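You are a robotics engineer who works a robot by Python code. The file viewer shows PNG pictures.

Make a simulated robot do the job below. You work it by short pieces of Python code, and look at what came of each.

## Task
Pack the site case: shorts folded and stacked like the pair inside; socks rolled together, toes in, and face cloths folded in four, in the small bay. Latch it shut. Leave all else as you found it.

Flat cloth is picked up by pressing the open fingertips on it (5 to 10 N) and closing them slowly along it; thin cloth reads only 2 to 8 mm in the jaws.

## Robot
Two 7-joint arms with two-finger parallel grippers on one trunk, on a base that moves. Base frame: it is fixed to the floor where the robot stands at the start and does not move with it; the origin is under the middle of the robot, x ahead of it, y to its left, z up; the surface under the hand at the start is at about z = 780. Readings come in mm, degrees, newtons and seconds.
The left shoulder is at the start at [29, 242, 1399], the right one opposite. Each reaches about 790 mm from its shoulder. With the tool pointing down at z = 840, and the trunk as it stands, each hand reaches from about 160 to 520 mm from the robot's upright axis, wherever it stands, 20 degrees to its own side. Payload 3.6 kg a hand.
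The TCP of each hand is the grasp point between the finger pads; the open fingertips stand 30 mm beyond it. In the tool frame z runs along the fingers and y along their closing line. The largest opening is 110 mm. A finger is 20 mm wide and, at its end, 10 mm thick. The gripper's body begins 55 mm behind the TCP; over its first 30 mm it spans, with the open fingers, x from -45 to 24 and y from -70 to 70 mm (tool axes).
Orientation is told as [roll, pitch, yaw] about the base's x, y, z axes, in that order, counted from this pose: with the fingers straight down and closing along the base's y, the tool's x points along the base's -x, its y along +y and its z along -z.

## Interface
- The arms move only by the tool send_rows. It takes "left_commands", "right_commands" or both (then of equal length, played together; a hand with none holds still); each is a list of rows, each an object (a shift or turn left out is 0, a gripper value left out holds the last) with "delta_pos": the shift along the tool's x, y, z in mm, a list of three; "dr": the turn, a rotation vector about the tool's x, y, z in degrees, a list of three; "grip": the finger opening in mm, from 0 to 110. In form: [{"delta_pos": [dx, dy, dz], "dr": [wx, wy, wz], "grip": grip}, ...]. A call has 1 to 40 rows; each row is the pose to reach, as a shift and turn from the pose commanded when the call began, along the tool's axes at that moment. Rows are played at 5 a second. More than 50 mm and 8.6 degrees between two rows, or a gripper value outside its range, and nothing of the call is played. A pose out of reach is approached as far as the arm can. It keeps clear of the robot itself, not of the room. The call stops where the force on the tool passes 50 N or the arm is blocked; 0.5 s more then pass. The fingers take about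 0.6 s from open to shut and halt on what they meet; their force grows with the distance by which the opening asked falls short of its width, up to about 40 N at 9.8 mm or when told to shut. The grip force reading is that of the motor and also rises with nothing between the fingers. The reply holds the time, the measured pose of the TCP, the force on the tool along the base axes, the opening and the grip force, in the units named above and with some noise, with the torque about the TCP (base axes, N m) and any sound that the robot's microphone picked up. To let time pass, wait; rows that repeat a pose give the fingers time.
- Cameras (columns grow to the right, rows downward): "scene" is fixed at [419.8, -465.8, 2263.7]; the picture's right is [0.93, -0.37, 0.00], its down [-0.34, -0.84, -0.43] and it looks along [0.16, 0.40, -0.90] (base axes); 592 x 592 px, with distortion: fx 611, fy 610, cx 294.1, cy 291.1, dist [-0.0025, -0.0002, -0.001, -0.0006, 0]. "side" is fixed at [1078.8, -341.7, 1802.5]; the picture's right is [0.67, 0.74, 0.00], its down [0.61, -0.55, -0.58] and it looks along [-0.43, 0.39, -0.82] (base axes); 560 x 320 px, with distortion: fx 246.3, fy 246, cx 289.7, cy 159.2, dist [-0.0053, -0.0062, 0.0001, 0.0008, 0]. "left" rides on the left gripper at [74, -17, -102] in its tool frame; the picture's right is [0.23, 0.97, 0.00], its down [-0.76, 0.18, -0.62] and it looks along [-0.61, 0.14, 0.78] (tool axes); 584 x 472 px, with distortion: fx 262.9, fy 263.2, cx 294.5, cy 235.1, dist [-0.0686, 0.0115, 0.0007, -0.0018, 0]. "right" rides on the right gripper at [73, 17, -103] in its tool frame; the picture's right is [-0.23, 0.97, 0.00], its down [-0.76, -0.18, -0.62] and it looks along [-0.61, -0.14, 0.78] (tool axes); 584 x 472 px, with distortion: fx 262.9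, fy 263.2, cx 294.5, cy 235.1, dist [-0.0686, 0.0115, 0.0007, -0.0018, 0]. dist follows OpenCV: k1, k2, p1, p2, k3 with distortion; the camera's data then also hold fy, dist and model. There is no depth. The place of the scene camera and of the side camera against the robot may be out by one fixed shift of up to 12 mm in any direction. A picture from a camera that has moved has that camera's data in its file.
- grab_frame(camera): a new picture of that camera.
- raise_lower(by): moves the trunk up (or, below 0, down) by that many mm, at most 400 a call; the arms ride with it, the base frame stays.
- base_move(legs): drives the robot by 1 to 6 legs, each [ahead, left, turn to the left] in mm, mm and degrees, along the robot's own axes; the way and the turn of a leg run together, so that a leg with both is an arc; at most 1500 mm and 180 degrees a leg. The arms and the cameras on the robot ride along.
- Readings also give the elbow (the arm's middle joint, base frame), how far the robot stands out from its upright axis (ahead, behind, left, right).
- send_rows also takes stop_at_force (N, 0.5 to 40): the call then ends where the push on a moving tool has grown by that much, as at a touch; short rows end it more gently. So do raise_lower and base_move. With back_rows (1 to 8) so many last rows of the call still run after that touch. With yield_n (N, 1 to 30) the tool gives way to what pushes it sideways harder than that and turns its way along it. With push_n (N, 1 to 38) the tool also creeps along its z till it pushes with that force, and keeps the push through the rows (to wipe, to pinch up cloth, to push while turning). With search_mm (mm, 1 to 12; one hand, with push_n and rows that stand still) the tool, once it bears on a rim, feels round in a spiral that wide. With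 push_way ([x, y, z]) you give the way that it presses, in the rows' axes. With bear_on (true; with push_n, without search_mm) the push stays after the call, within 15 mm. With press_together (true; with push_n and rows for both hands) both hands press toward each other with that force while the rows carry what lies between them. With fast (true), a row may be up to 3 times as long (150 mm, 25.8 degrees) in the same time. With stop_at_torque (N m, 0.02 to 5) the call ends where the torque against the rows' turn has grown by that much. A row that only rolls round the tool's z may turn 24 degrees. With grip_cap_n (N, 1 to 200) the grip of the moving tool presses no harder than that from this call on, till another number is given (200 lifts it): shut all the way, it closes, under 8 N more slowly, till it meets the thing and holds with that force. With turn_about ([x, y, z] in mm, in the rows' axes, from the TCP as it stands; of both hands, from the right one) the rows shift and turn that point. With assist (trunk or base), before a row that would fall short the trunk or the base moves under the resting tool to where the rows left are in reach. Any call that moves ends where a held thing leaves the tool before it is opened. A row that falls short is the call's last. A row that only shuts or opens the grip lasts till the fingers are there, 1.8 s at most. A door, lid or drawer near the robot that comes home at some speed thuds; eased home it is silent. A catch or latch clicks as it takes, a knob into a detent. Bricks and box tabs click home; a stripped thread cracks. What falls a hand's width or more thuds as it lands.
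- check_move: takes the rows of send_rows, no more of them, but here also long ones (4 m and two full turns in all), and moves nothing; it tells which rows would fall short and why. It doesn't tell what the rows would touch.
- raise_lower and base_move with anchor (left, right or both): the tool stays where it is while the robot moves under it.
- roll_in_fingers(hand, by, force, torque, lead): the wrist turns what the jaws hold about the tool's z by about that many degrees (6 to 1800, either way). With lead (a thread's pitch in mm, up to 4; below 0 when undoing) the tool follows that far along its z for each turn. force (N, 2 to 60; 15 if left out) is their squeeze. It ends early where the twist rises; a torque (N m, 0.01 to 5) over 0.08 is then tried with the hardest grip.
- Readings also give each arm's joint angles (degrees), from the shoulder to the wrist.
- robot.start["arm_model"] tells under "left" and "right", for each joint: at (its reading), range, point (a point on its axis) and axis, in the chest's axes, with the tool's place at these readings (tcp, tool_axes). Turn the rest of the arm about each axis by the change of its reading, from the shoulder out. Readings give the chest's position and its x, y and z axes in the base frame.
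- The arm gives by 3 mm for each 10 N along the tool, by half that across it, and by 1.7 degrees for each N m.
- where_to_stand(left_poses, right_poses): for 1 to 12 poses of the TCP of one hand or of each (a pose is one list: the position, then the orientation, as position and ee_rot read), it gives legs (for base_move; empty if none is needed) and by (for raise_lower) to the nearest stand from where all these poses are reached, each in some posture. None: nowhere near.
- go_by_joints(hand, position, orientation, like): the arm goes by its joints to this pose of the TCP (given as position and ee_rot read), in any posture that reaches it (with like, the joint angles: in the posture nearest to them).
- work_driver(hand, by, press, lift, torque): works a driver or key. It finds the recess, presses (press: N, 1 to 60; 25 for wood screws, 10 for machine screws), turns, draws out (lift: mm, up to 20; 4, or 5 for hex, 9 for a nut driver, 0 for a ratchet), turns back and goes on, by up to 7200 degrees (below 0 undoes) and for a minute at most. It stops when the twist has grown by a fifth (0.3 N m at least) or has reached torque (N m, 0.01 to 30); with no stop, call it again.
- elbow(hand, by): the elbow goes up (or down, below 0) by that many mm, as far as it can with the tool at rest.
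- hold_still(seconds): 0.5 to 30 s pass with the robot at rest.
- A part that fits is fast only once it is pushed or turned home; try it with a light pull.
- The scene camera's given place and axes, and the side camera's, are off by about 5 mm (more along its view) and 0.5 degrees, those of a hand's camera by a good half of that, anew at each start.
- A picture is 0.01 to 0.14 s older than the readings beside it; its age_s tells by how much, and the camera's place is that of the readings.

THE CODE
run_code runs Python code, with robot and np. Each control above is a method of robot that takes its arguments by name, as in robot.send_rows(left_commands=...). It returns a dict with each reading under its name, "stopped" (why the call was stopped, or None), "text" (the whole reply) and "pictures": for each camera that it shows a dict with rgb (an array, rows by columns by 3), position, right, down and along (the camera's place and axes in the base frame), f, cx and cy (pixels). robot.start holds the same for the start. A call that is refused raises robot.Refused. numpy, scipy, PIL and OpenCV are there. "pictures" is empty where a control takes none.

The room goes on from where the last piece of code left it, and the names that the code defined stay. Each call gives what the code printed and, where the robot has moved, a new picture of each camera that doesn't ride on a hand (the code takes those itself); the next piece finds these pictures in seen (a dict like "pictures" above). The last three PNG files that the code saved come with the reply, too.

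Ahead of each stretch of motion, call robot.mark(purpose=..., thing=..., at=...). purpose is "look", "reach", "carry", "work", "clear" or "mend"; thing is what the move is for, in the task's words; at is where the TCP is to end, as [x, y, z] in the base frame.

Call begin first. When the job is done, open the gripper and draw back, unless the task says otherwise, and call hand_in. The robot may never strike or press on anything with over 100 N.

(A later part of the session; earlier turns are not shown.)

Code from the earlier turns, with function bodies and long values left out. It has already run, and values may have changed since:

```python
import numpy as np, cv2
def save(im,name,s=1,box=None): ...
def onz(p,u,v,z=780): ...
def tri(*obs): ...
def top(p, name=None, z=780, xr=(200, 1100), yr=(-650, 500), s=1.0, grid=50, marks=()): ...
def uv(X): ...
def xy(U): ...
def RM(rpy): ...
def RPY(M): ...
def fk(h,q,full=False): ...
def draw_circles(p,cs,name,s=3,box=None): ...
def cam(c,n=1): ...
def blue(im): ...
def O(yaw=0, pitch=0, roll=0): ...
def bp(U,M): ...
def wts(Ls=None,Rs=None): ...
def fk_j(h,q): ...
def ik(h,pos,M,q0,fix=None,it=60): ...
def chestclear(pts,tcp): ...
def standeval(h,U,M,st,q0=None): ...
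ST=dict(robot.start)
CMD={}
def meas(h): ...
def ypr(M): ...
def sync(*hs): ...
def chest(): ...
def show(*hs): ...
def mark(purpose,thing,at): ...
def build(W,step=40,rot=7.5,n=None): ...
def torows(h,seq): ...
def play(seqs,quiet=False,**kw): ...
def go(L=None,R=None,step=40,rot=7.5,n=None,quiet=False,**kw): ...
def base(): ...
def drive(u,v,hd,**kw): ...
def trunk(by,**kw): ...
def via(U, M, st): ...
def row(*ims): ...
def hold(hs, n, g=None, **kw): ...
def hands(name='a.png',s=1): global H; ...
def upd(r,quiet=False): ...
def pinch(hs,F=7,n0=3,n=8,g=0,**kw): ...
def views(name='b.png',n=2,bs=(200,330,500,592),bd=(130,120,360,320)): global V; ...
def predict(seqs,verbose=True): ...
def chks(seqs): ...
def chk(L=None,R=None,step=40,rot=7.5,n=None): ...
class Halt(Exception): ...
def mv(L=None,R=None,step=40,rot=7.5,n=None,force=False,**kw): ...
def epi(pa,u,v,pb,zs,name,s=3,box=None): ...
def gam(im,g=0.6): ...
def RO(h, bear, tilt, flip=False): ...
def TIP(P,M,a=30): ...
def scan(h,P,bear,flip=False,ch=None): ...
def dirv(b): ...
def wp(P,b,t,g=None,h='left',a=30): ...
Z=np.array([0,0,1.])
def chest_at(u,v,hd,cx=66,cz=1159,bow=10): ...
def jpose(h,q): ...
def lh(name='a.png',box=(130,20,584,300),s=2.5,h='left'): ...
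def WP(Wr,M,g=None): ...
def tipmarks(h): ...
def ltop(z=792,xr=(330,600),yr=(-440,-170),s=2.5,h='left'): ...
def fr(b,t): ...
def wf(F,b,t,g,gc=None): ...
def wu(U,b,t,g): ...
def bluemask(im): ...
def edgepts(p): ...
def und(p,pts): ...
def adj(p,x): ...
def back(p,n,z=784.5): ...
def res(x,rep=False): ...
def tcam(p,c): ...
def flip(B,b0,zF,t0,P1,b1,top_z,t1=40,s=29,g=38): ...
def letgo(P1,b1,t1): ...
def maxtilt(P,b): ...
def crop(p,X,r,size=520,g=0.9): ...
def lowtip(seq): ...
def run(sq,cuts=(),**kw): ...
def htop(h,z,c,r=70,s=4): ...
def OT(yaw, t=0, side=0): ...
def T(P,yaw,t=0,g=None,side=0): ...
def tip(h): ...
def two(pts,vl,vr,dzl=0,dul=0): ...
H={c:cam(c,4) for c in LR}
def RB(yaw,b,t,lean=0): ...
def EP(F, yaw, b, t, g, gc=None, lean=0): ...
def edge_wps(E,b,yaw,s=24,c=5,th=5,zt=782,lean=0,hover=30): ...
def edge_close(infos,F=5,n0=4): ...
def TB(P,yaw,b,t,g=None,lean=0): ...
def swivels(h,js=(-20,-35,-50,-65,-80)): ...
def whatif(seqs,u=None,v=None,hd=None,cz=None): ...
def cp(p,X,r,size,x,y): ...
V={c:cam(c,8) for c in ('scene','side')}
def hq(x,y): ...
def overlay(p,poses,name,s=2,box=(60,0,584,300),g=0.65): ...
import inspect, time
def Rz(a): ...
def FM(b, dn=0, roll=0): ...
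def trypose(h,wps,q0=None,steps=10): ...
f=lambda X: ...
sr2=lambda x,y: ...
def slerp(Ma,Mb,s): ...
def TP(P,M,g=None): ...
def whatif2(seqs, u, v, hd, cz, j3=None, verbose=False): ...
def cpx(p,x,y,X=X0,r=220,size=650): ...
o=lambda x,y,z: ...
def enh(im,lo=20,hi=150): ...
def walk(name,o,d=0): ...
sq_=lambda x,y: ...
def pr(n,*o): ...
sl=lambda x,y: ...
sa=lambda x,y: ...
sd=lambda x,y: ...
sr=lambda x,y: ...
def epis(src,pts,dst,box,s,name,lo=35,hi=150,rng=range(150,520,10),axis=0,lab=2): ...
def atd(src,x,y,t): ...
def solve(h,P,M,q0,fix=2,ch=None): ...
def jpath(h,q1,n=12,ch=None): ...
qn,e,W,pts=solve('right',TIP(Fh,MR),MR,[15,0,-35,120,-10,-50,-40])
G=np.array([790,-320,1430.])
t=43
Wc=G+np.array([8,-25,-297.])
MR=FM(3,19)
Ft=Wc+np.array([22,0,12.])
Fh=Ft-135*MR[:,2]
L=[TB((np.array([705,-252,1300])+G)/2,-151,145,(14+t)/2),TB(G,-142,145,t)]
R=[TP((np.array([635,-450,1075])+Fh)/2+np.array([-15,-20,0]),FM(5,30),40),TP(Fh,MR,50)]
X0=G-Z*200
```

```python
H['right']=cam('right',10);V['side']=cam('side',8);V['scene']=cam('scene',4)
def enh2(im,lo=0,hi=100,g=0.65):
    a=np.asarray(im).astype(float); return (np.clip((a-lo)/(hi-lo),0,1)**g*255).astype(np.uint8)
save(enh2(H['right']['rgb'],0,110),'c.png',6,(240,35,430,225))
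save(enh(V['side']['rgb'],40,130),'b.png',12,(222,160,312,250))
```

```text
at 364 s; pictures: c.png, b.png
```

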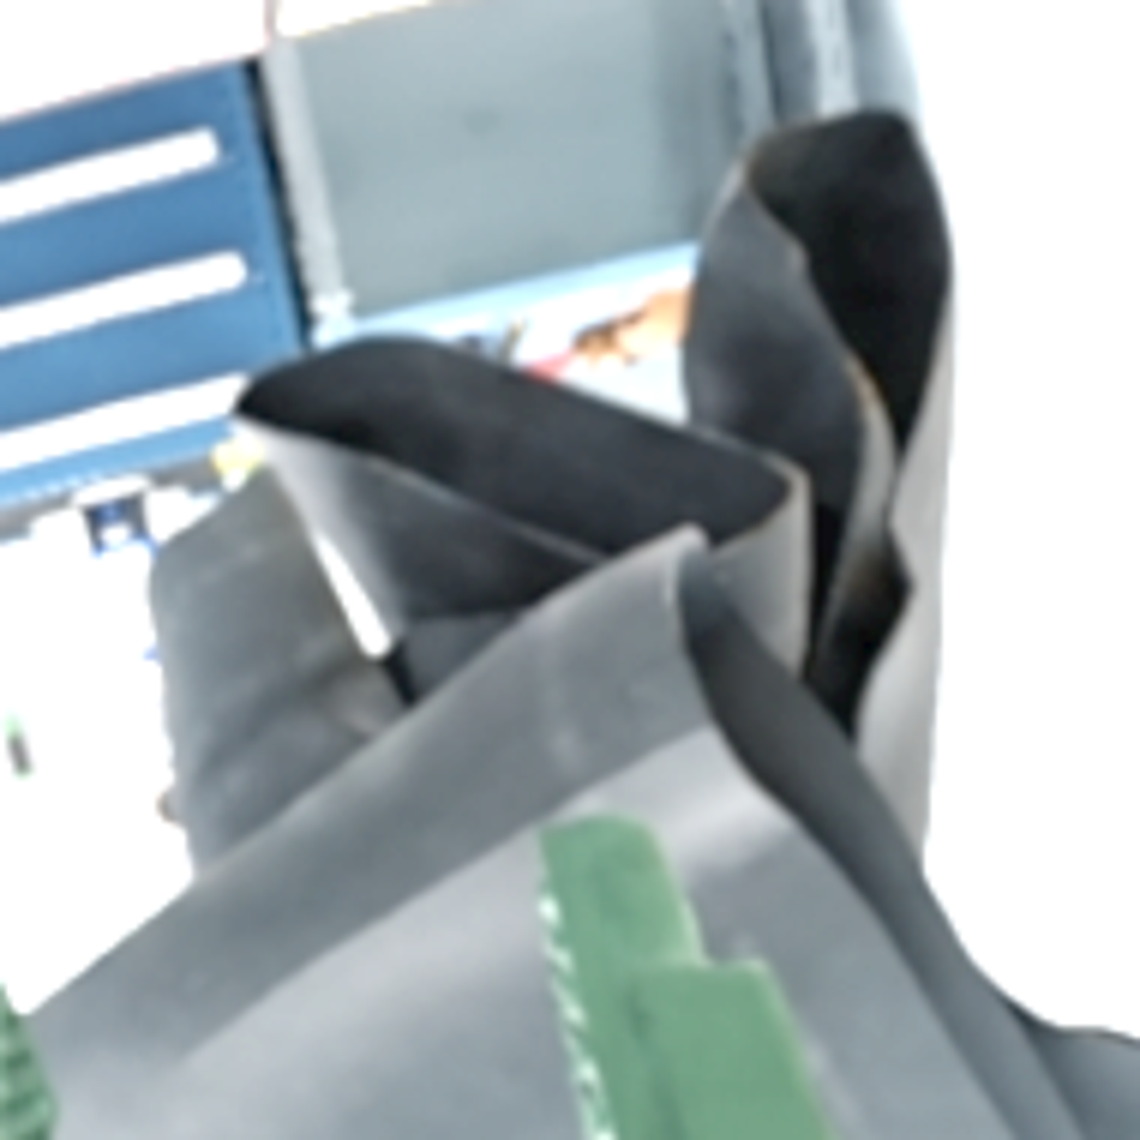

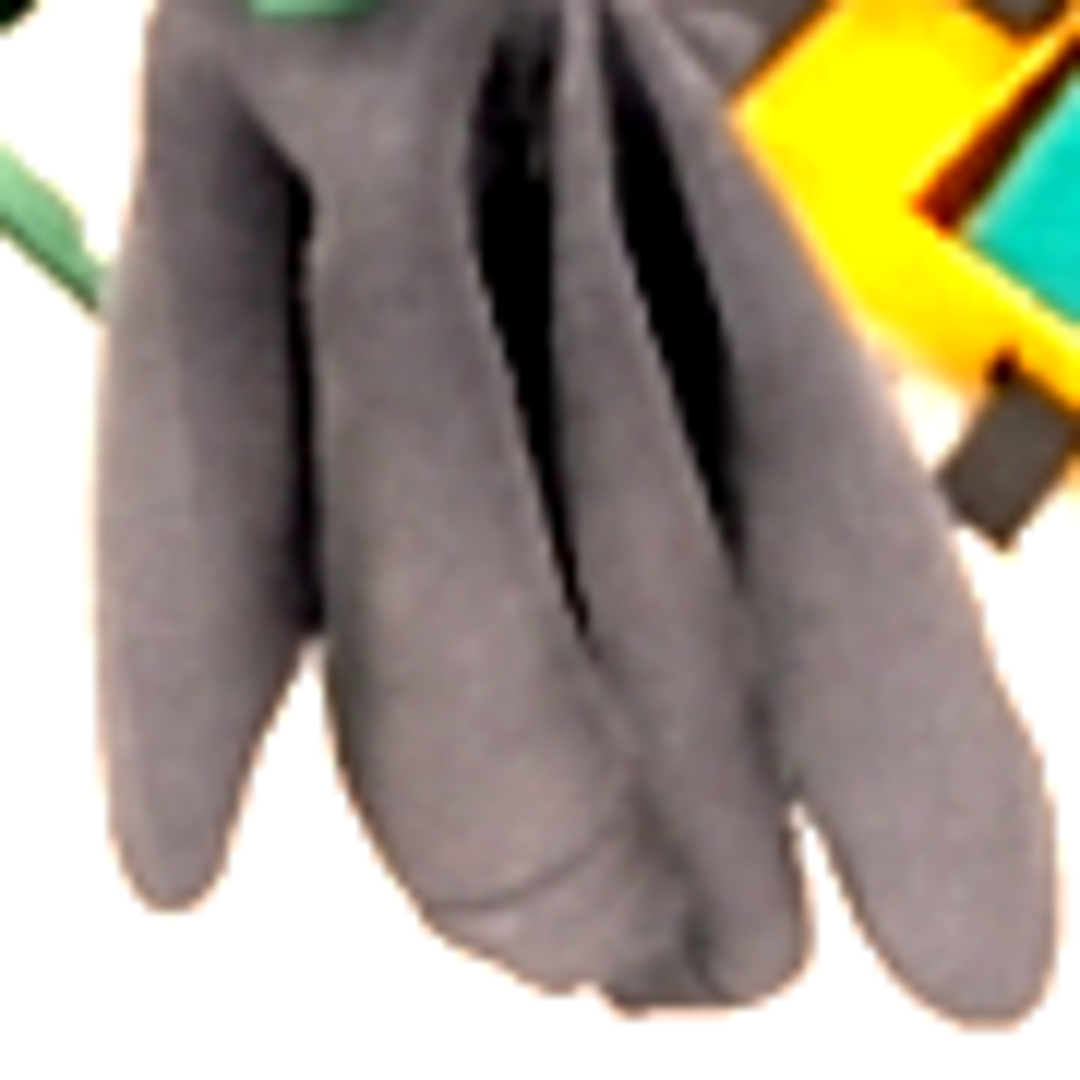

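```python
S=V['scene'];D=V['side'];Pr=H['right']; PrA=Pr
sr=lambda x,y:(PrA,240+x/6-0.5,35+y/6-0.5)
sd=lambda x,y:(D,222+x/12-0.5,160+y/12-0.5)
Gt=tip('left'); print(Gt.round(),Pr['position'].round())
for nm,(x,y) in [('corner',(238,412)),('kink',(392,635)),('band left',(152,560)),('band hid',(285,465)),('loop turn',(800,470)),('leg2 hem',(880,110))]:
    print(nm,[(t,atd(sr,x,y,t).round().tolist(),round(np.linalg.norm(atd(sr,x,y,t)-Gt))) for t in (240,280,320,360)])
X0=G-Z*200
pr('near hem corner',sr(695,525),cp(S,X0,230,700,235,428))
pr('near leg flute',cp(S,X0,230,700,450,484),sd(165,910))
pr('band left',sr(152,560),sd(560,992)); pr('band left',sr(152,560),sd(630,1015))
epis(sr,[((238,412),'red'),((152,560),'yellow'),((285,465),'cyan'),((800,470),'magenta')],D,(222,160,312,250),12,'b.png',40,130)
```

```text
[ 789. -320. 1431.] [ 541. -340. 1162.]
corner [(240, [778.0, -349.0, 1126.0], 306), (280, [818.0, -350.0, 1120.0], 313), (320, [858.0, -352.0, 1114.0], 325), (360, [897.0, -353.0, 1108.0], 342)]
kink [(240, [781.0, -334.0, 1160.0], 272), (280, [821.0, -333.0, 1159.0], 274), (320, [861.0, -332.0, 1159.0], 282), (360, [901.0, -331.0, 1158.0], 295)]
band left [(240, [779.0, -365.0, 1142.0], 292), (280, [819.0, -369.0, 1139.0], 297), (320, [859.0, -374.0, 1136.0], 308), (360, [898.0, -378.0, 1133.0], 323)]
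band hid [(240, [780.0, -344.0, 1134.0], 298), (280, [819.0, -345.0, 1129.0], 304), (320, [859.0, -345.0, 1125.0], 315), (360, [899.0, -346.0, 1120.0], 330)]
loop turn [(240, [772.0, -276.0, 1150.0], 285), (280, [811.0, -265.0, 1148.0], 289), (320, [849.0, -254.0, 1146.0], 298), (360, [888.0, -244.0, 1144.0], 313)]
leg2 hem [(240, [763.0, -263.0, 1111.0], 326), (280, [800.0, -250.0, 1102.0], 336), (320, [836.0, -237.0, 1094.0], 350), (360, [873.0, -224.0, 1085.0], 368)]
near hem corner [ 717. -307. 1155.] [[-7.6, 0.7], [-1.7, -1.9]]
near leg flute [ 803. -421. 1204.] [[-0.4, -0.6], [-0.3, 0.4]]
band left [ 859. -370. 1136.] [[2.9, -0.2], [-0.9, 0.9]]
band left [ 874. -368. 1136.] [[6.2, -0.4], [-2.0, 2.0]]
at 364 s; pictures: b.png
```

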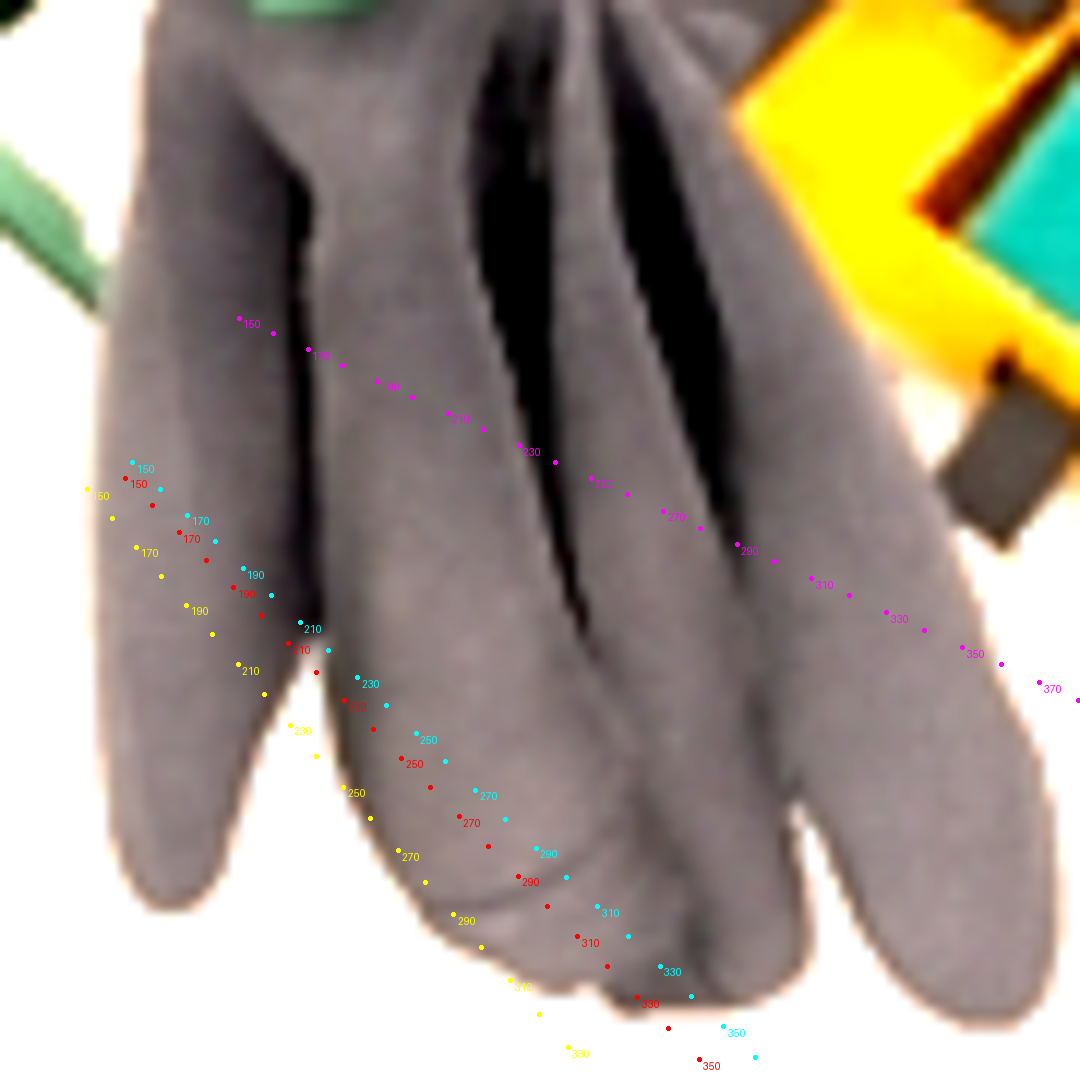

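```python
MLa=CMD['left'][1]; Ga=np.array([790,-320,1430.])
for G2,rot,b,dn in [((735,-315,1410),-55,18,20),((740,-310,1430),-60,15,20),((745,-305,1420),-65,12,20)]:
    G2=np.array(G2,float); Wc=G2+Rz(rot)@np.array([20,-30,-308.]); MR=FM(b,dn); Ft=Wc+22*dirv(b)+Z*12; Fh=Ft-125*MR[:,2]
    L=[TP(Ga*0.7+G2*0.3,Rz(rot*.25)@MLa),TP(G2,Rz(rot)@MLa)]
    R=[TP(Fh+np.array([5,0,10]),FM((3+b)/2,20),50),TP(Fh,MR,50)]
    print(G2,rot,b,dn,Wc.round(),Fh.round()); chk(L+[L[-1]],R+[TP(Ft,MR,50)])
```

```text
[ 735. -315. 1410.] -55 18 20 [ 722. -349. 1102.] [ 631. -378. 1157.]
  pred left 12 rows; elbow v -26.0 -6.0 zmin 1392.0 q [109, 0, -41, 34, 125, -118, -104] err 0 []
  pred right 12 rows; elbow v -423.0 -315.0 zmin 1011.0 q [27, -23, 4, 103, 164, 79, 119] err 67 []
  check: right hand would fall short: row 5, 6, 7, 8, 9, 10, 11, 12 (row 5: the arm would meet the robot's body; short by 3.0 mm and 2.0 degrees; another posture of the arm reaches the last pose; with assist the robot looks for a place from which the rows are in reach)
[ 740. -310. 1430.] -60 15 20 [ 724. -342. 1122.] [ 632. -367. 1177.]
  pred left 12 rows; elbow v -63.0 -14.0 zmin 1410.0 q [120, -9, 23, 3, 64, -122, -122] err 17 []
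  pred right 12 rows; elbow v -422.0 -322.0 zmin 1016.0 q [28, -23, -1, 104, 164, 78, 128] err 26 []
  check: left hand would fall short: row 8, 9, 10, 11, 12 (row 8: the arm is stretched; short by 1.0 mm and 6.0 degrees; the last pose is in reach with the trunk moved by 50.0 mm; with assist the robot looks for a place from which the rows are in reach)
right hand would fall short: row 9, 10, 11, 12 (row 9: the arm would meet the robot's body; short by 12.0 mm and 0.0 degrees; another posture of the arm reaches the last pose; with assist the robot looks for a place from which the rows are in reach)
[ 745. -305. 1420.] -65 12 20 [ 726. -336. 1112.] [ 633. -356. 1167.]
  pred left 14 rows; elbow v -59.0 -13.0 zmin 1407.0 q [110, -12, 30, 23, 69, -141, -112] err 32 []
  pred right 14 rows; elbow v -412.0 -346.0 zmin 1012.0 q [27, -18, -9, 103, 164, 72, 141] err 13 []
  check: left hand would fall short: row 9, 10, 11, 12, 13, 14 (row 9: the arm is stretched; short by 1.0 mm and 4.0 degrees; the last pose is in reach with the trunk moved by 100.0 mm; with assist the robot looks for a place from which the rows are in reach)
right hand would fall short: row 13, 14 (row 13: the arm would meet the robot's body; short by 21.0 mm and 0.0 degrees; another posture of the arm reaches the last pose; with assist the robot looks for a place from which the rows are in reach)
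at 364 s; pictures: scene, side
```

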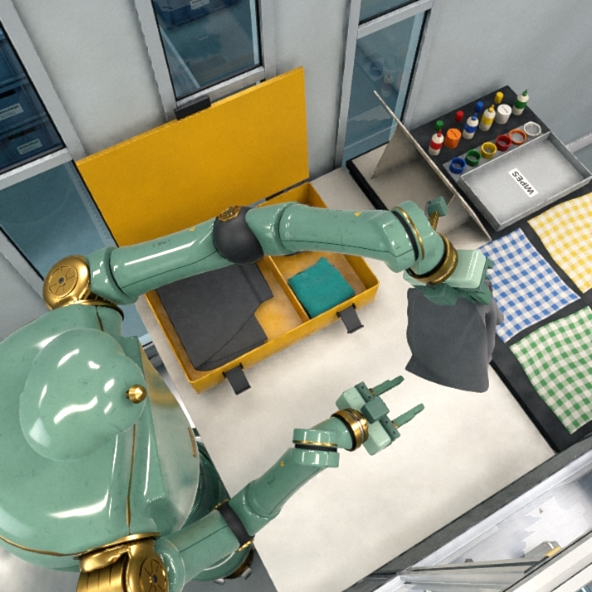

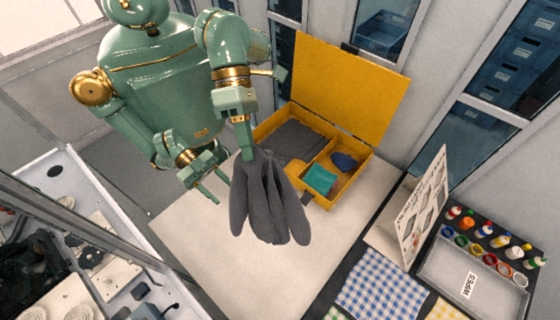

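```python
for G2,yw,lb,t,b,dn in [((770,-320,1420),-205,118,42,8,24),((760,-325,1425),-205,115,42,10,26),((765,-320,1420),-210,120,40,8,24)]:
    G2=np.array(G2,float); rot=yw+142; Wc=G2+Rz(rot)@np.array([20,-30,-308.]); MR=FM(b,dn); Ft=Wc+22*dirv(b)+Z*12; Fh=Ft-125*MR[:,2]
    L=[TB(Ga*0.7+G2*0.3,-142+rot*.25,145+(lb-145)*.25,43),TB(G2,yw,lb,t)]
    R=[TP(Fh+np.array([8,0,5]),FM((3+b)/2,22),50),TP(Fh,MR,50)]
    print(G2,rot,b,dn,Wc.round(),Fh.round()); chk(L+[L[-1]],R+[TP(Ft,MR,50)])
```

```text
[ 770. -320. 1420.] -63 8 24 [ 752. -351. 1112.] [ 661. -364. 1175.]
  pred left 12 rows; elbow v -33.0 -18.0 zmin 1405.0 q [110, 1, -48, 42, 107, -107, -116] err 0 []
  pred right 12 rows; elbow v -412.0 -377.0 zmin 1029.0 q [34, -13, -12, 96, 162, 74, 152] err 0 []
[ 760. -325. 1425.] -63 10 26 [ 742. -356. 1117.] [ 653. -372. 1184.]
  pred left 12 rows; elbow v -33.0 -19.0 zmin 1407.0 q [110, 1, -47, 42, 109, -108, -115] err 0 []
  pred right 12 rows; elbow v -432.0 -384.0 zmin 1031.0 q [35, -12, -12, 99, 163, 81, 148] err 0 []
[ 765. -320. 1420.] -68 8 24 [ 745. -350. 1112.] [ 653. -363. 1175.]
  pred left 14 rows; elbow v -35.0 -21.0 zmin 1409.0 q [110, 0, -48, 42, 107, -109, -119] err 0 []
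  pred right 14 rows; elbow v -412.0 -377.0 zmin 1027.0 q [33, -13, -13, 98, 162, 75, 152] err 0 []
at 364 s; pictures: scene, side
```

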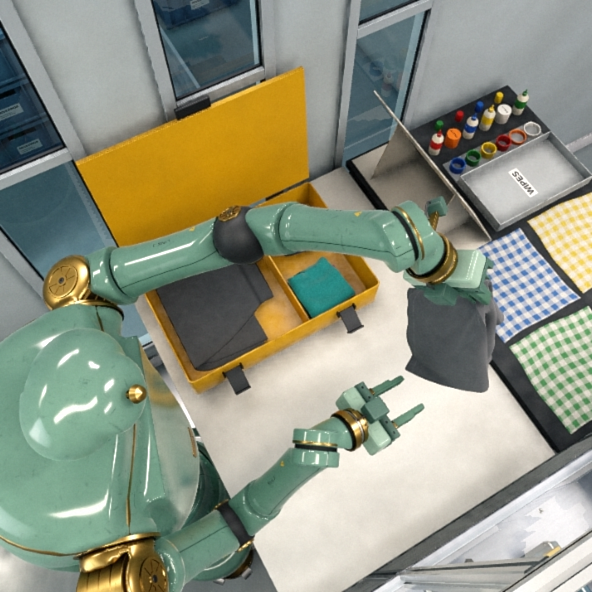

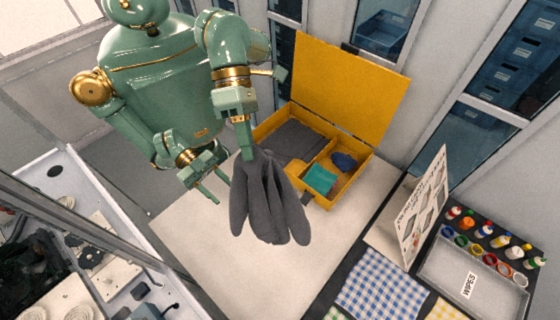

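```python
G2=np.array([770,-320,1420.]); MR=FM(7,21); Fh=np.array([652,-364,1142.])
L=[TB(Ga*0.8+G2*0.2,-152,141,43),TB(G2,-205,118,42)]
R=[TP((660,-360,1160),FM(5,20),50),TP(Fh,MR,50)]
mark('reach','shorts',TIP(Fh,MR))
mv(L,R,step=20,rot=6)
time.sleep(2.5)
V['scene']=cam('scene',2);V['side']=cam('side',2);H['right']=cam('right',2)
X0=G2-Z*200
save(row(enh(crop(V['scene'],X0,230,700),30,160),enh(crop(V['side'],X0,230,700),30,160)),'b.png')
save(enh2(H['right']['rgb'],0,130),'c.png',3,(120,0,520,300))
```

```text
pred left 12 rows; elbow v -37.0 -20.0 zmin 1407.0 q [110, 1, -48, 42, 107, -107, -116] err 0 []
  pred right 12 rows; elbow v -400.0 -384.0 zmin 1010.0 q [18, -5, -17, 128, 158, 88, 152] err 0 []
   stops so far : 1
L [ 759.1 -302.1 1443.5] ypr [163. -32.  29.] F [-0.3  0.3 -3.5] gap 4.6 gf 24.0 elb [ 540.  -25. 1407.] q [109, 1, -47, 42, 107, -108, -116]
R [ 624.1 -366.8 1154. ] ypr [ 7. 69.  0.] F [-1.5 -2.2 -0.5] gap 49.8 gf 0.0 elb [ 250. -389. 1010.] q [18, -7, -16, 128, 157, 88, 150]
at 371 s; pictures: scene, side, b.png, c.png
```

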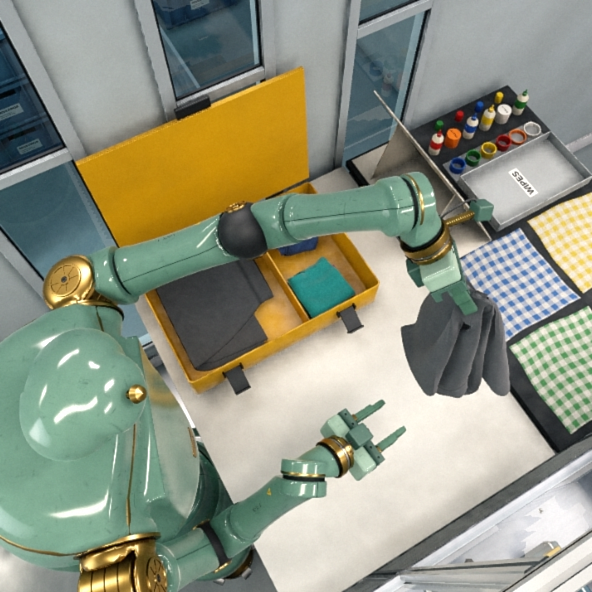

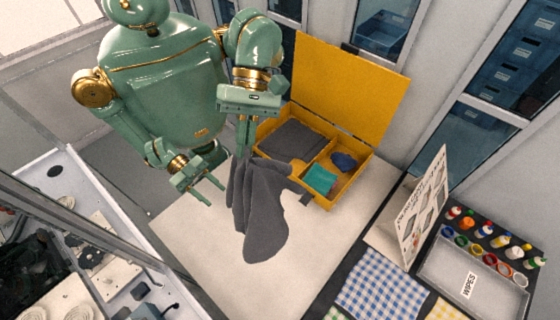

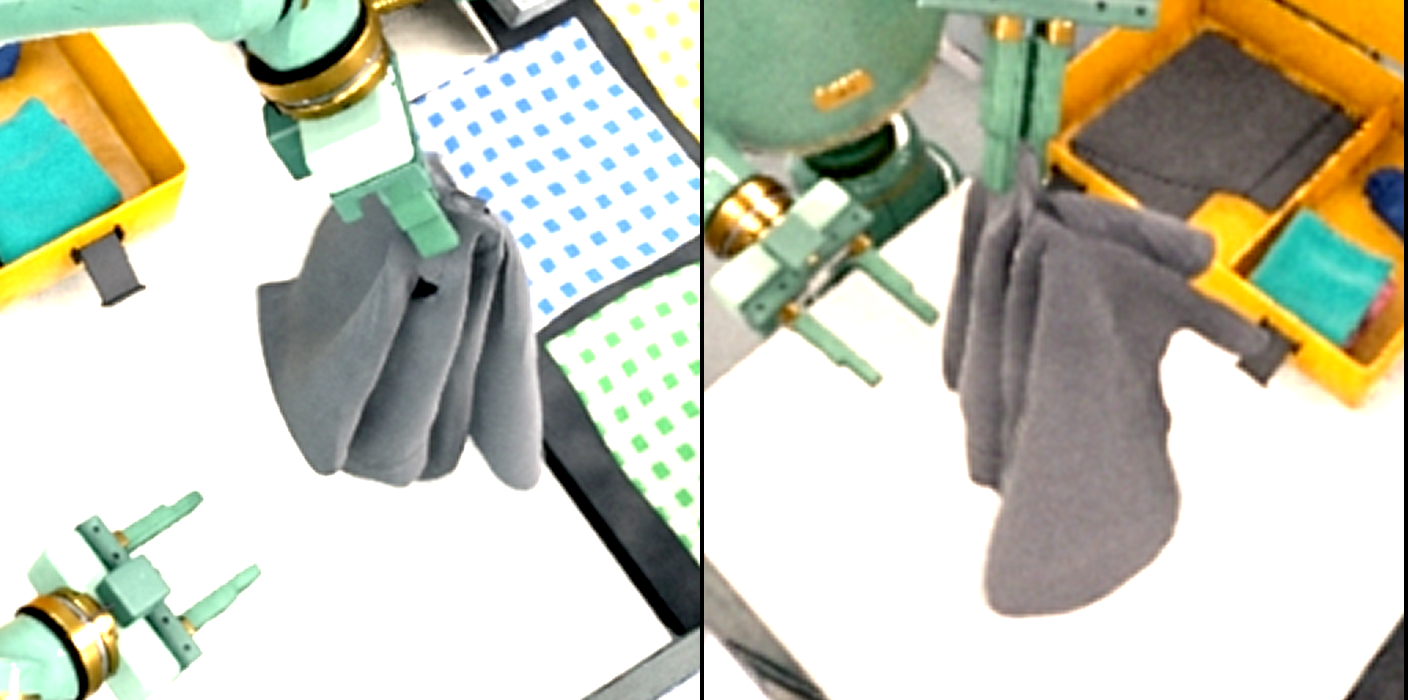

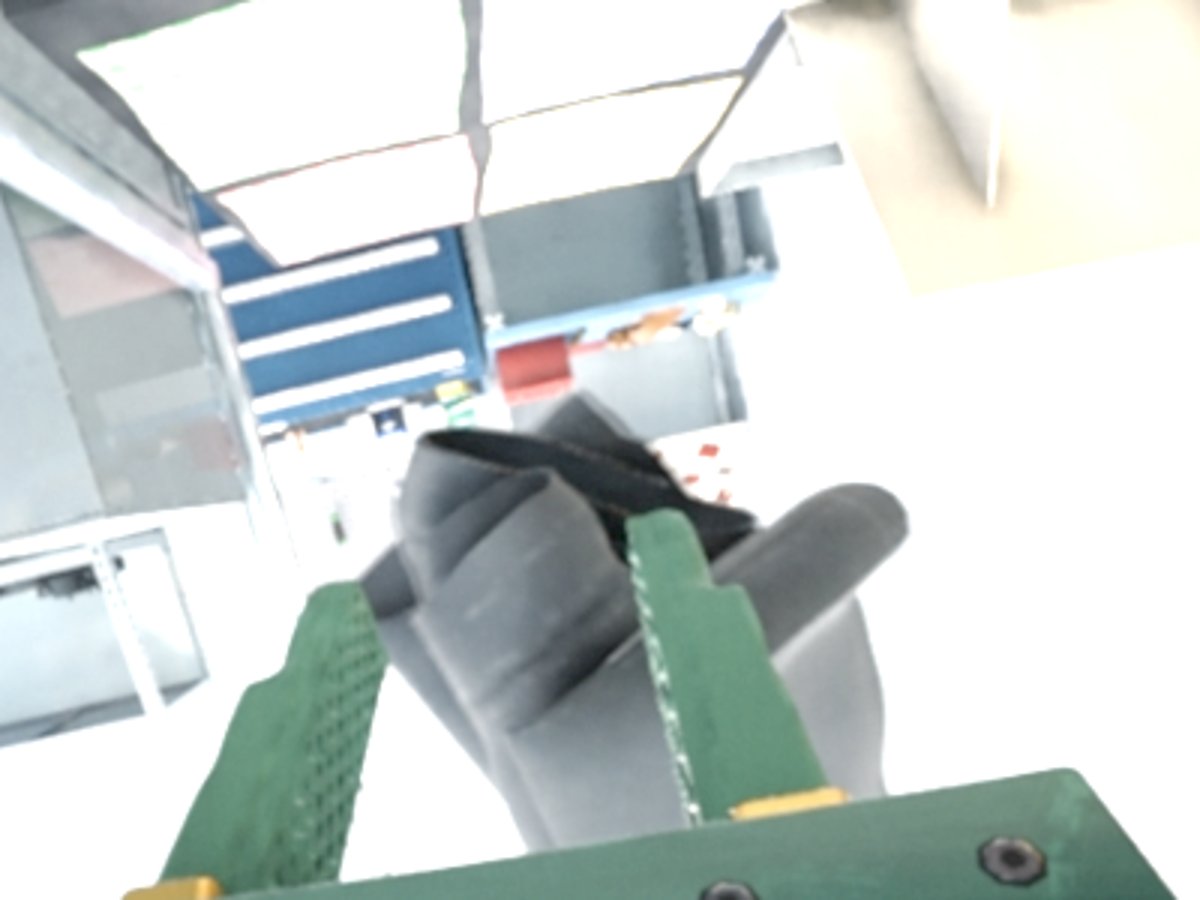

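```python
time.sleep(2.0)
H['right']=cam('right',6);V['side']=cam('side',4);V['scene']=cam('scene',4)
PrB=H['right'];S=V['scene'];D=V['side']
save(enh2(PrB['rgb'],0,120,0.8),'c.png',6,(225,115,430,290))
srB=lambda x,y:(PrB,225+x/6-0.5,115+y/6-0.5)
pts_=[((550*2+(120-225)*6,470*2-115*6),'red'),((425*2+(120-225)*6,437*2-115*6),'yellow'),((425*2+(120-225)*6,600*2-115*6),'cyan'),((510*2+(120-225)*6,735*2-115*6),'lime')]
print(pts_)
epis(srB,pts_,S,(395,300,520,410),9,'a.png'); epis(srB,pts_,D,(215,160,305,270),10,'b.png',40,130)
```

```text
[((470, 250), 'red'), ((220, 184), 'yellow'), ((220, 510), 'cyan'), ((390, 780), 'lime')]
at 371 s; pictures: c.png, a.png, b.png
```

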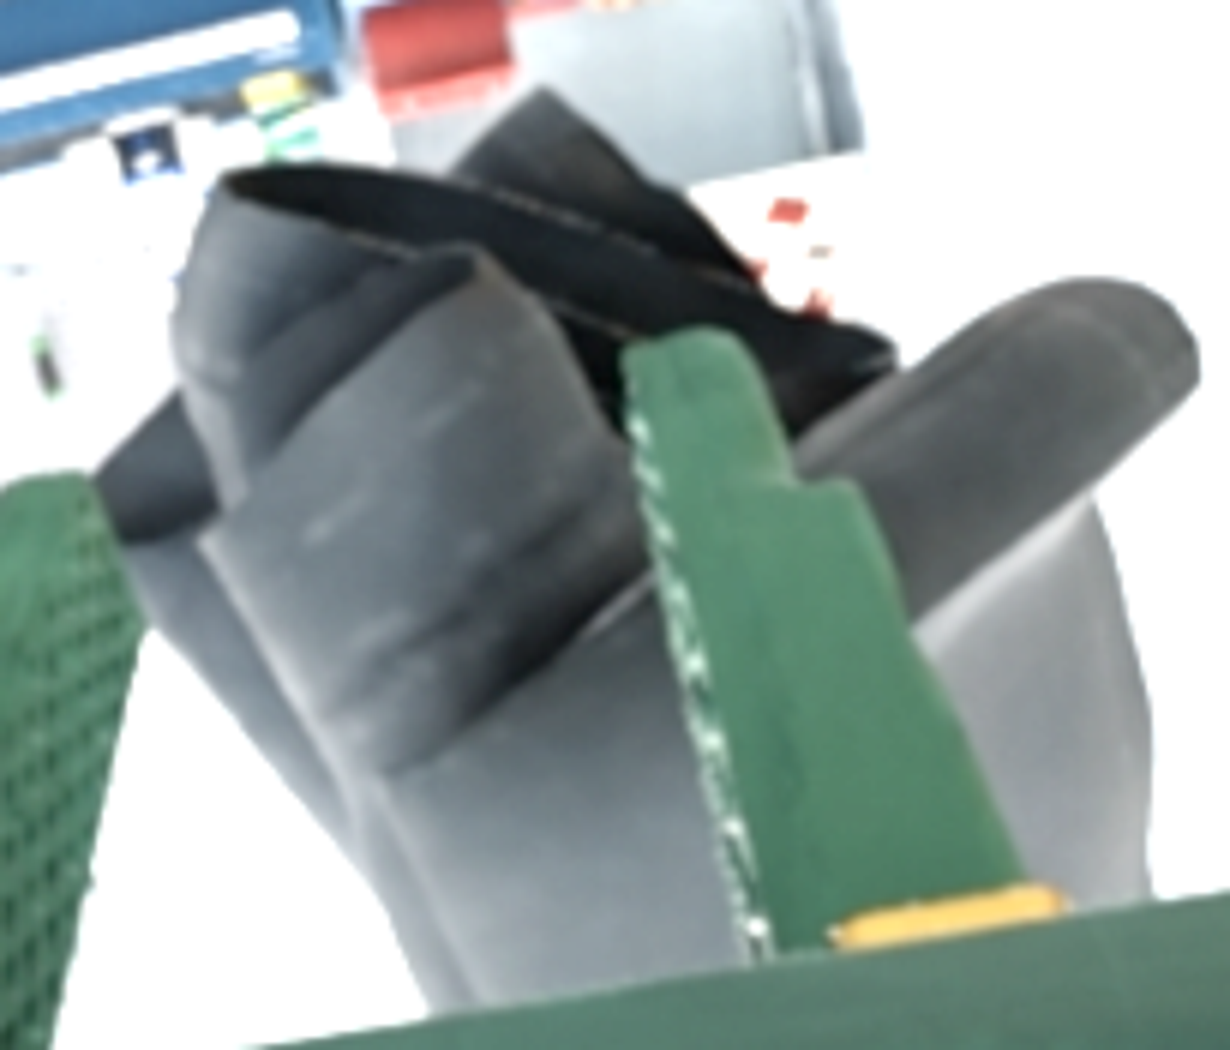

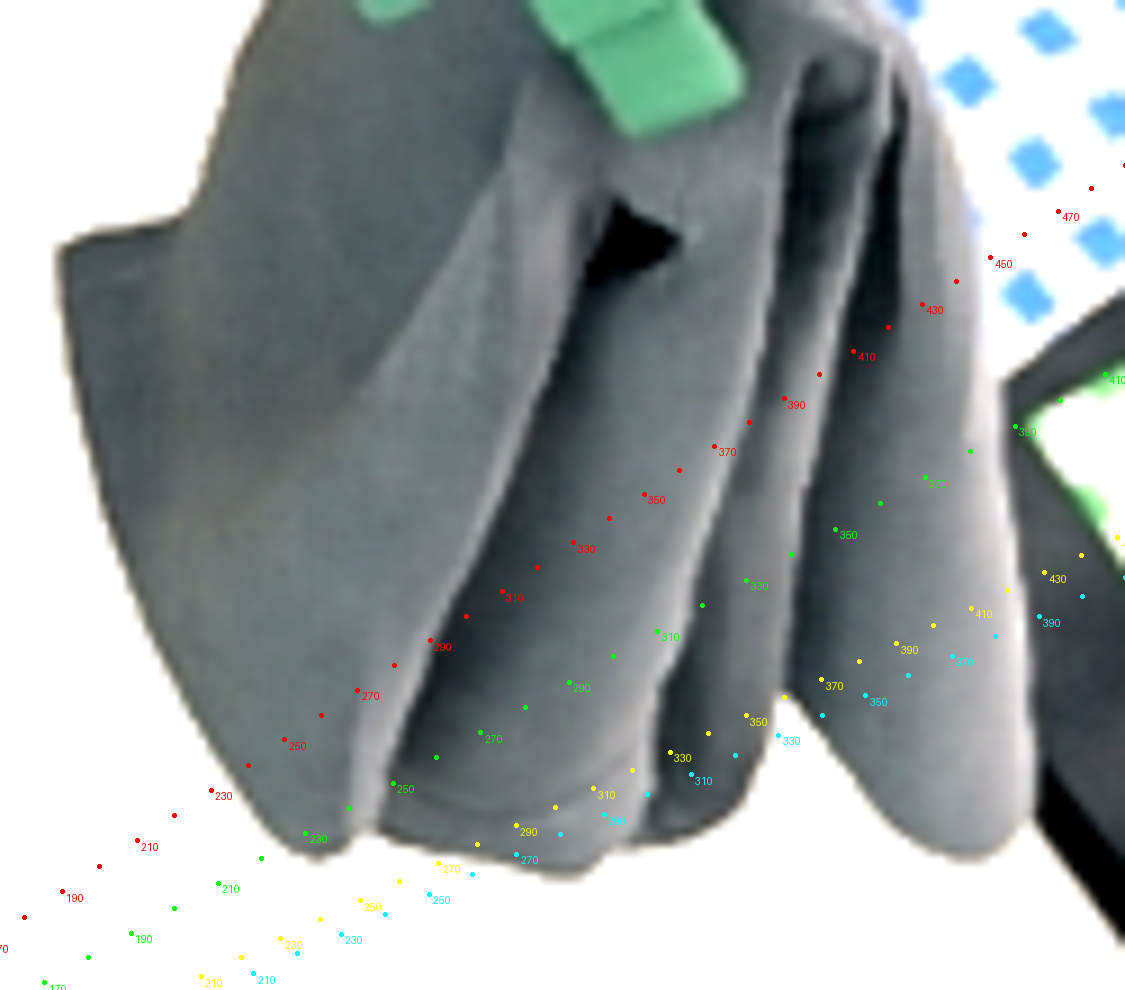

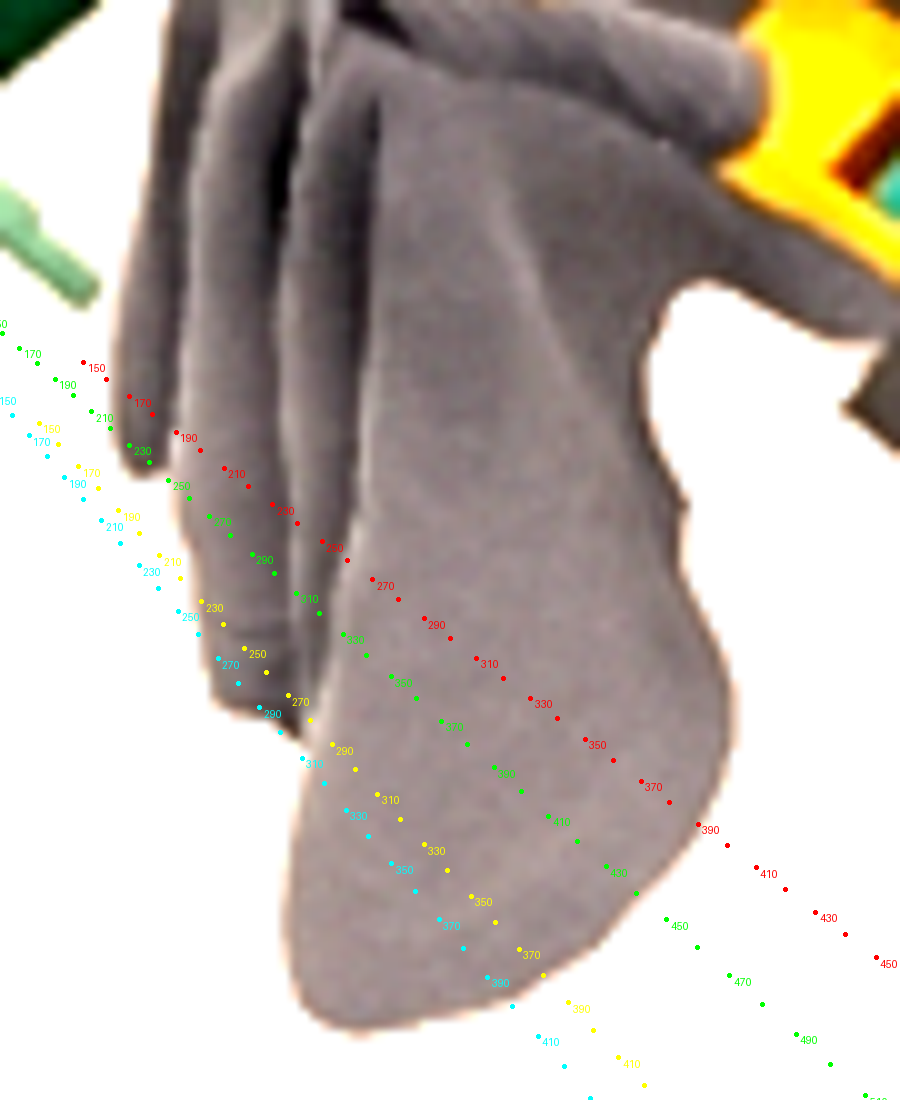

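```python
sa=lambda x,y:(S,395+x/9-0.5,300+y/9-0.5)
sd=lambda x,y:(D,215+x/10-0.5,160+y/10-0.5)
R0=pr('ridge',srB(205,538),sa(590,875),sd(215,700))
for q_ in [(240,490),(275,435),(320,375),(380,315)]:
    pr('edge'+str(q_),srB(*q_),sa(382,832))
for q_ in [(240,490),(275,435)]: pr('edge'+str(q_),srB(*q_),sa(480,858))
pr('legflute',srB(390,772),sa(315,857),sd(145,475))
pr('hemcorner',srB(1150,290),sa(58,255))
pr('W2?',srB(222,185),sa(690,838)); pr('W2?',srB(222,185),sa(750,790))
for t in (240,255,270): print(t,atd(srB,475,250,t).round(),atd(srB,610,430,t).round())
print(tip('right').round())
```

```text
ridge [ 775. -402. 1160.] [[-3.4, 0.1], [-0.6, -1.6], [0.1, -0.2]]
edge(240, 490) [ 745. -382. 1151.] [[6.5, -0.5], [1.5, 2.9]]
edge(275, 435) [ 748. -378. 1144.] [[3.2, -0.2], [0.8, 1.4]]
edge(320, 375) [ 751. -373. 1136.] [[-1.0, 0.1], [-0.3, -0.5]]
edge(380, 315) [ 754. -367. 1129.] [[-6.4, 0.6], [-1.8, -2.8]]
edge(240, 490) [ 760. -390. 1152.] [[-0.5, 0.0], [-0.2, -0.3]]
edge(275, 435) [ 763. -386. 1145.] [[-3.9, 0.3], [-1.0, -1.9]]
legflute [ 721. -376. 1189.] [[-3.2, -3.1], [0.8, -2.0], [-1.0, -1.1]]
hemcorner [ 759. -235. 1152.] [[0.2, -0.0], [0.1, 0.0]]
W2? [ 822. -394. 1100.] [[-7.9, 0.7], [-2.3, -4.3]]
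W2? [ 840. -393. 1099.] [[-6.0, 0.5], [-1.9, -3.5]]
240 [ 739. -345. 1123.] [ 736. -331. 1152.]
255 [ 754. -344. 1123.] [ 751. -329. 1154.]
270 [ 769. -343. 1123.] [ 765. -327. 1156.]
Traceback (most recent call last):
  File "code174", line 11, in <module>
    print(tip('right').round())
          ~~~^^^^^^^^^
  File "code63", line 6, in tip
    def tip(h): p,M=meas(h); return p+30*M[:,2]
                                         ~^^^^^
IndexError: too many indices for array: array is 1-dimensional, but 2 were indexed
at 371 s; pictures: none, as the robot has not moved
```

```python
R0=np.diag([-1.,1,-1]); print(tip('right').round())
MR=FM(10,24,-26); Ft=np.array([779,-366,1149.])
Rw=[TP(Ft-85*MR[:,2]-Z*12,MR,96),TP(Ft-45*MR[:,2],MR,96),TP(Ft,MR,96)]
chk(R=Rw,step=25)
p=dict(PrB); p['rgb']=enh2(PrB['rgb'],0,130,0.8)
overlay(p,[(TIP(Ft,MR),MR,96)],'a.png',s=4,box=(170,100,430,300),g=1.0)
p=dict(S); p['rgb']=enh(S['rgb'],30,160)
overlay(p,[(TIP(Ft,MR),MR,96)],'b.png',s=7,box=(385,310,520,430),g=1.0)
```

```text
[ 652. -364. 1143.]
  pred right 8 rows; elbow v -448.0 -379.0 zmin 1017.0 q [38, -14, -7, 96, 164, 80, 118] err 3 []
at 371 s; pictures: scene, side, a.png, b.png
```

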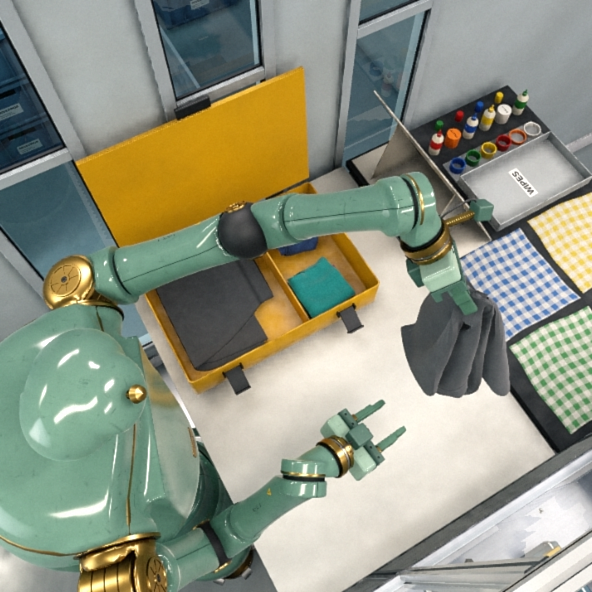

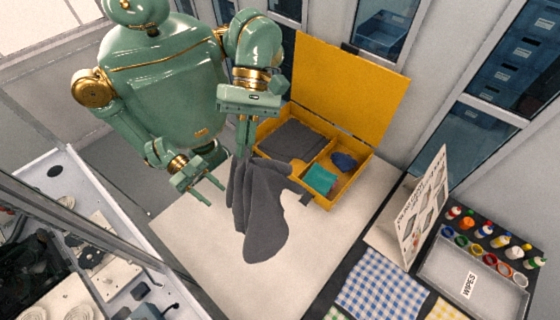

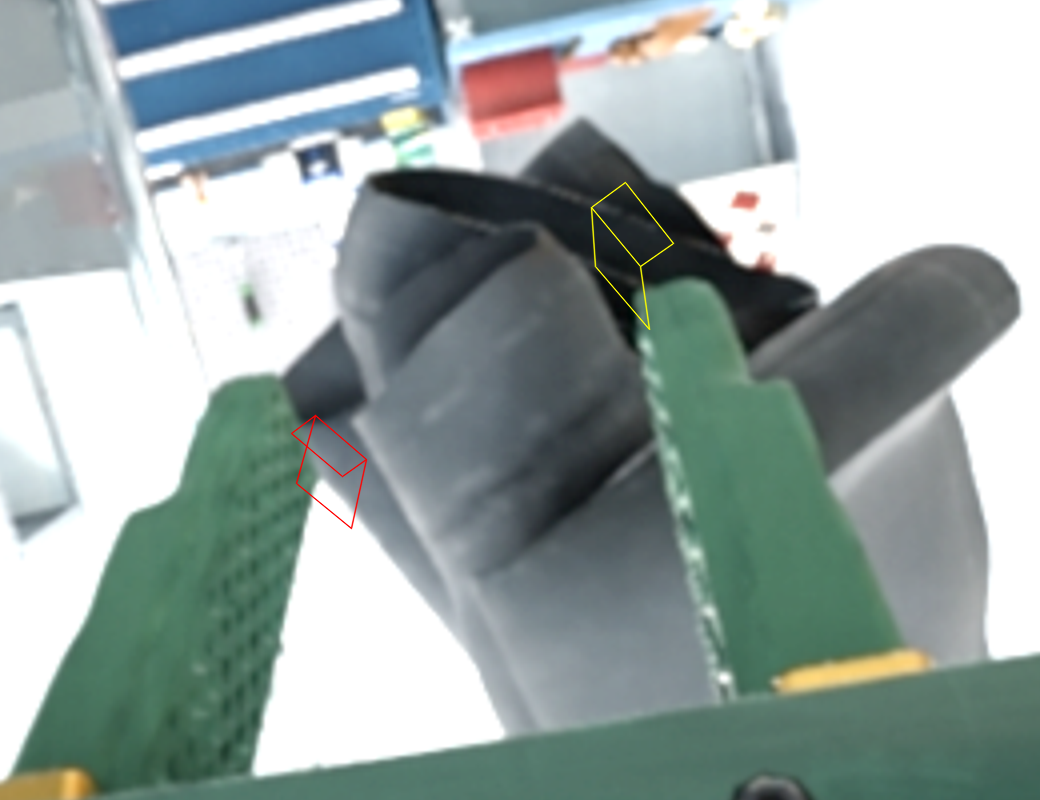

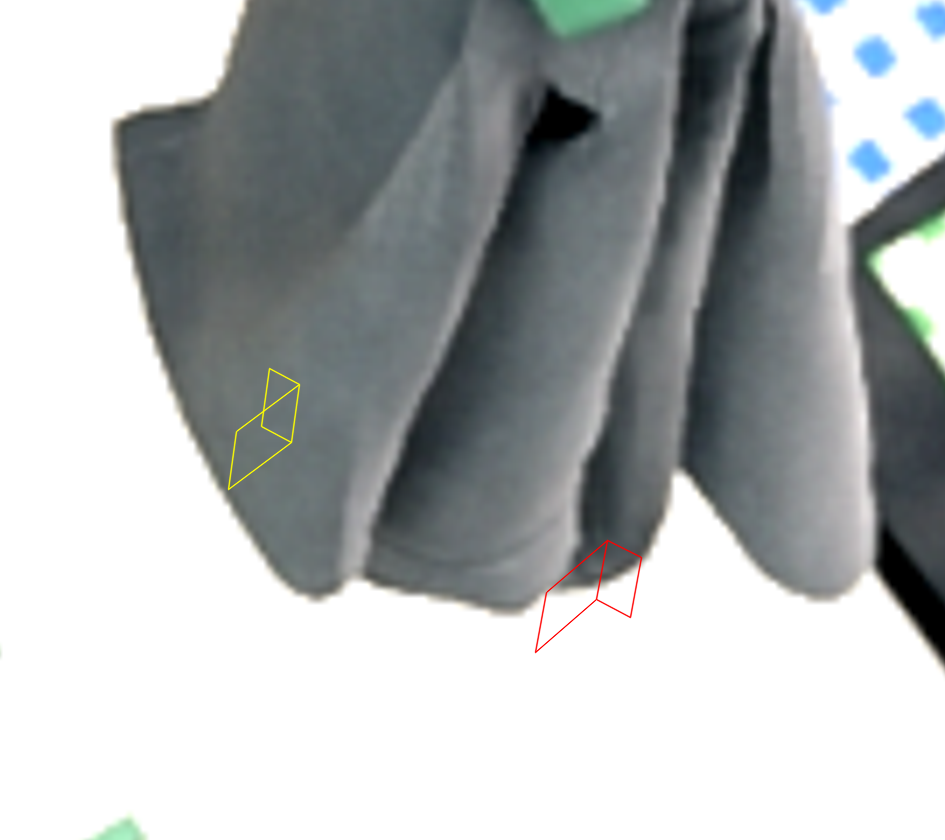

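```python
Ft=Ft-4*MR[:,0]
mark('reach','shorts',TIP(Ft,MR))
mv(R=[TP(Ft-85*MR[:,2]-Z*14,MR,96),TP(Ft-42*MR[:,2]-Z*2,MR,96)],step=22)
H['right']=cam('right',3);PrC=H['right']
p=dict(PrC); p['rgb']=enh2(PrC['rgb'],0,130,0.8)
overlay(p,[(TIP(Ft,MR),MR,96)],'a.png',s=3,box=(130,40,470,320),g=1.0)
```

```text
pred right 6 rows; elbow v -450.0 -412.0 zmin 1018.0 q [36, -6, -13, 107, 164, 88, 123] err 3 []
   stops so far : 1
R [ 714.5 -375.3 1181.1] ypr [ 60.  55. -45.] F [-1.5 -2.  -0.3] gap 95.8 gf 0.0 elb [ 335. -413. 1057.] q [36, -6, -13, 107, 164, 88, 123]
at 373 s; pictures: scene, side, a.png
```

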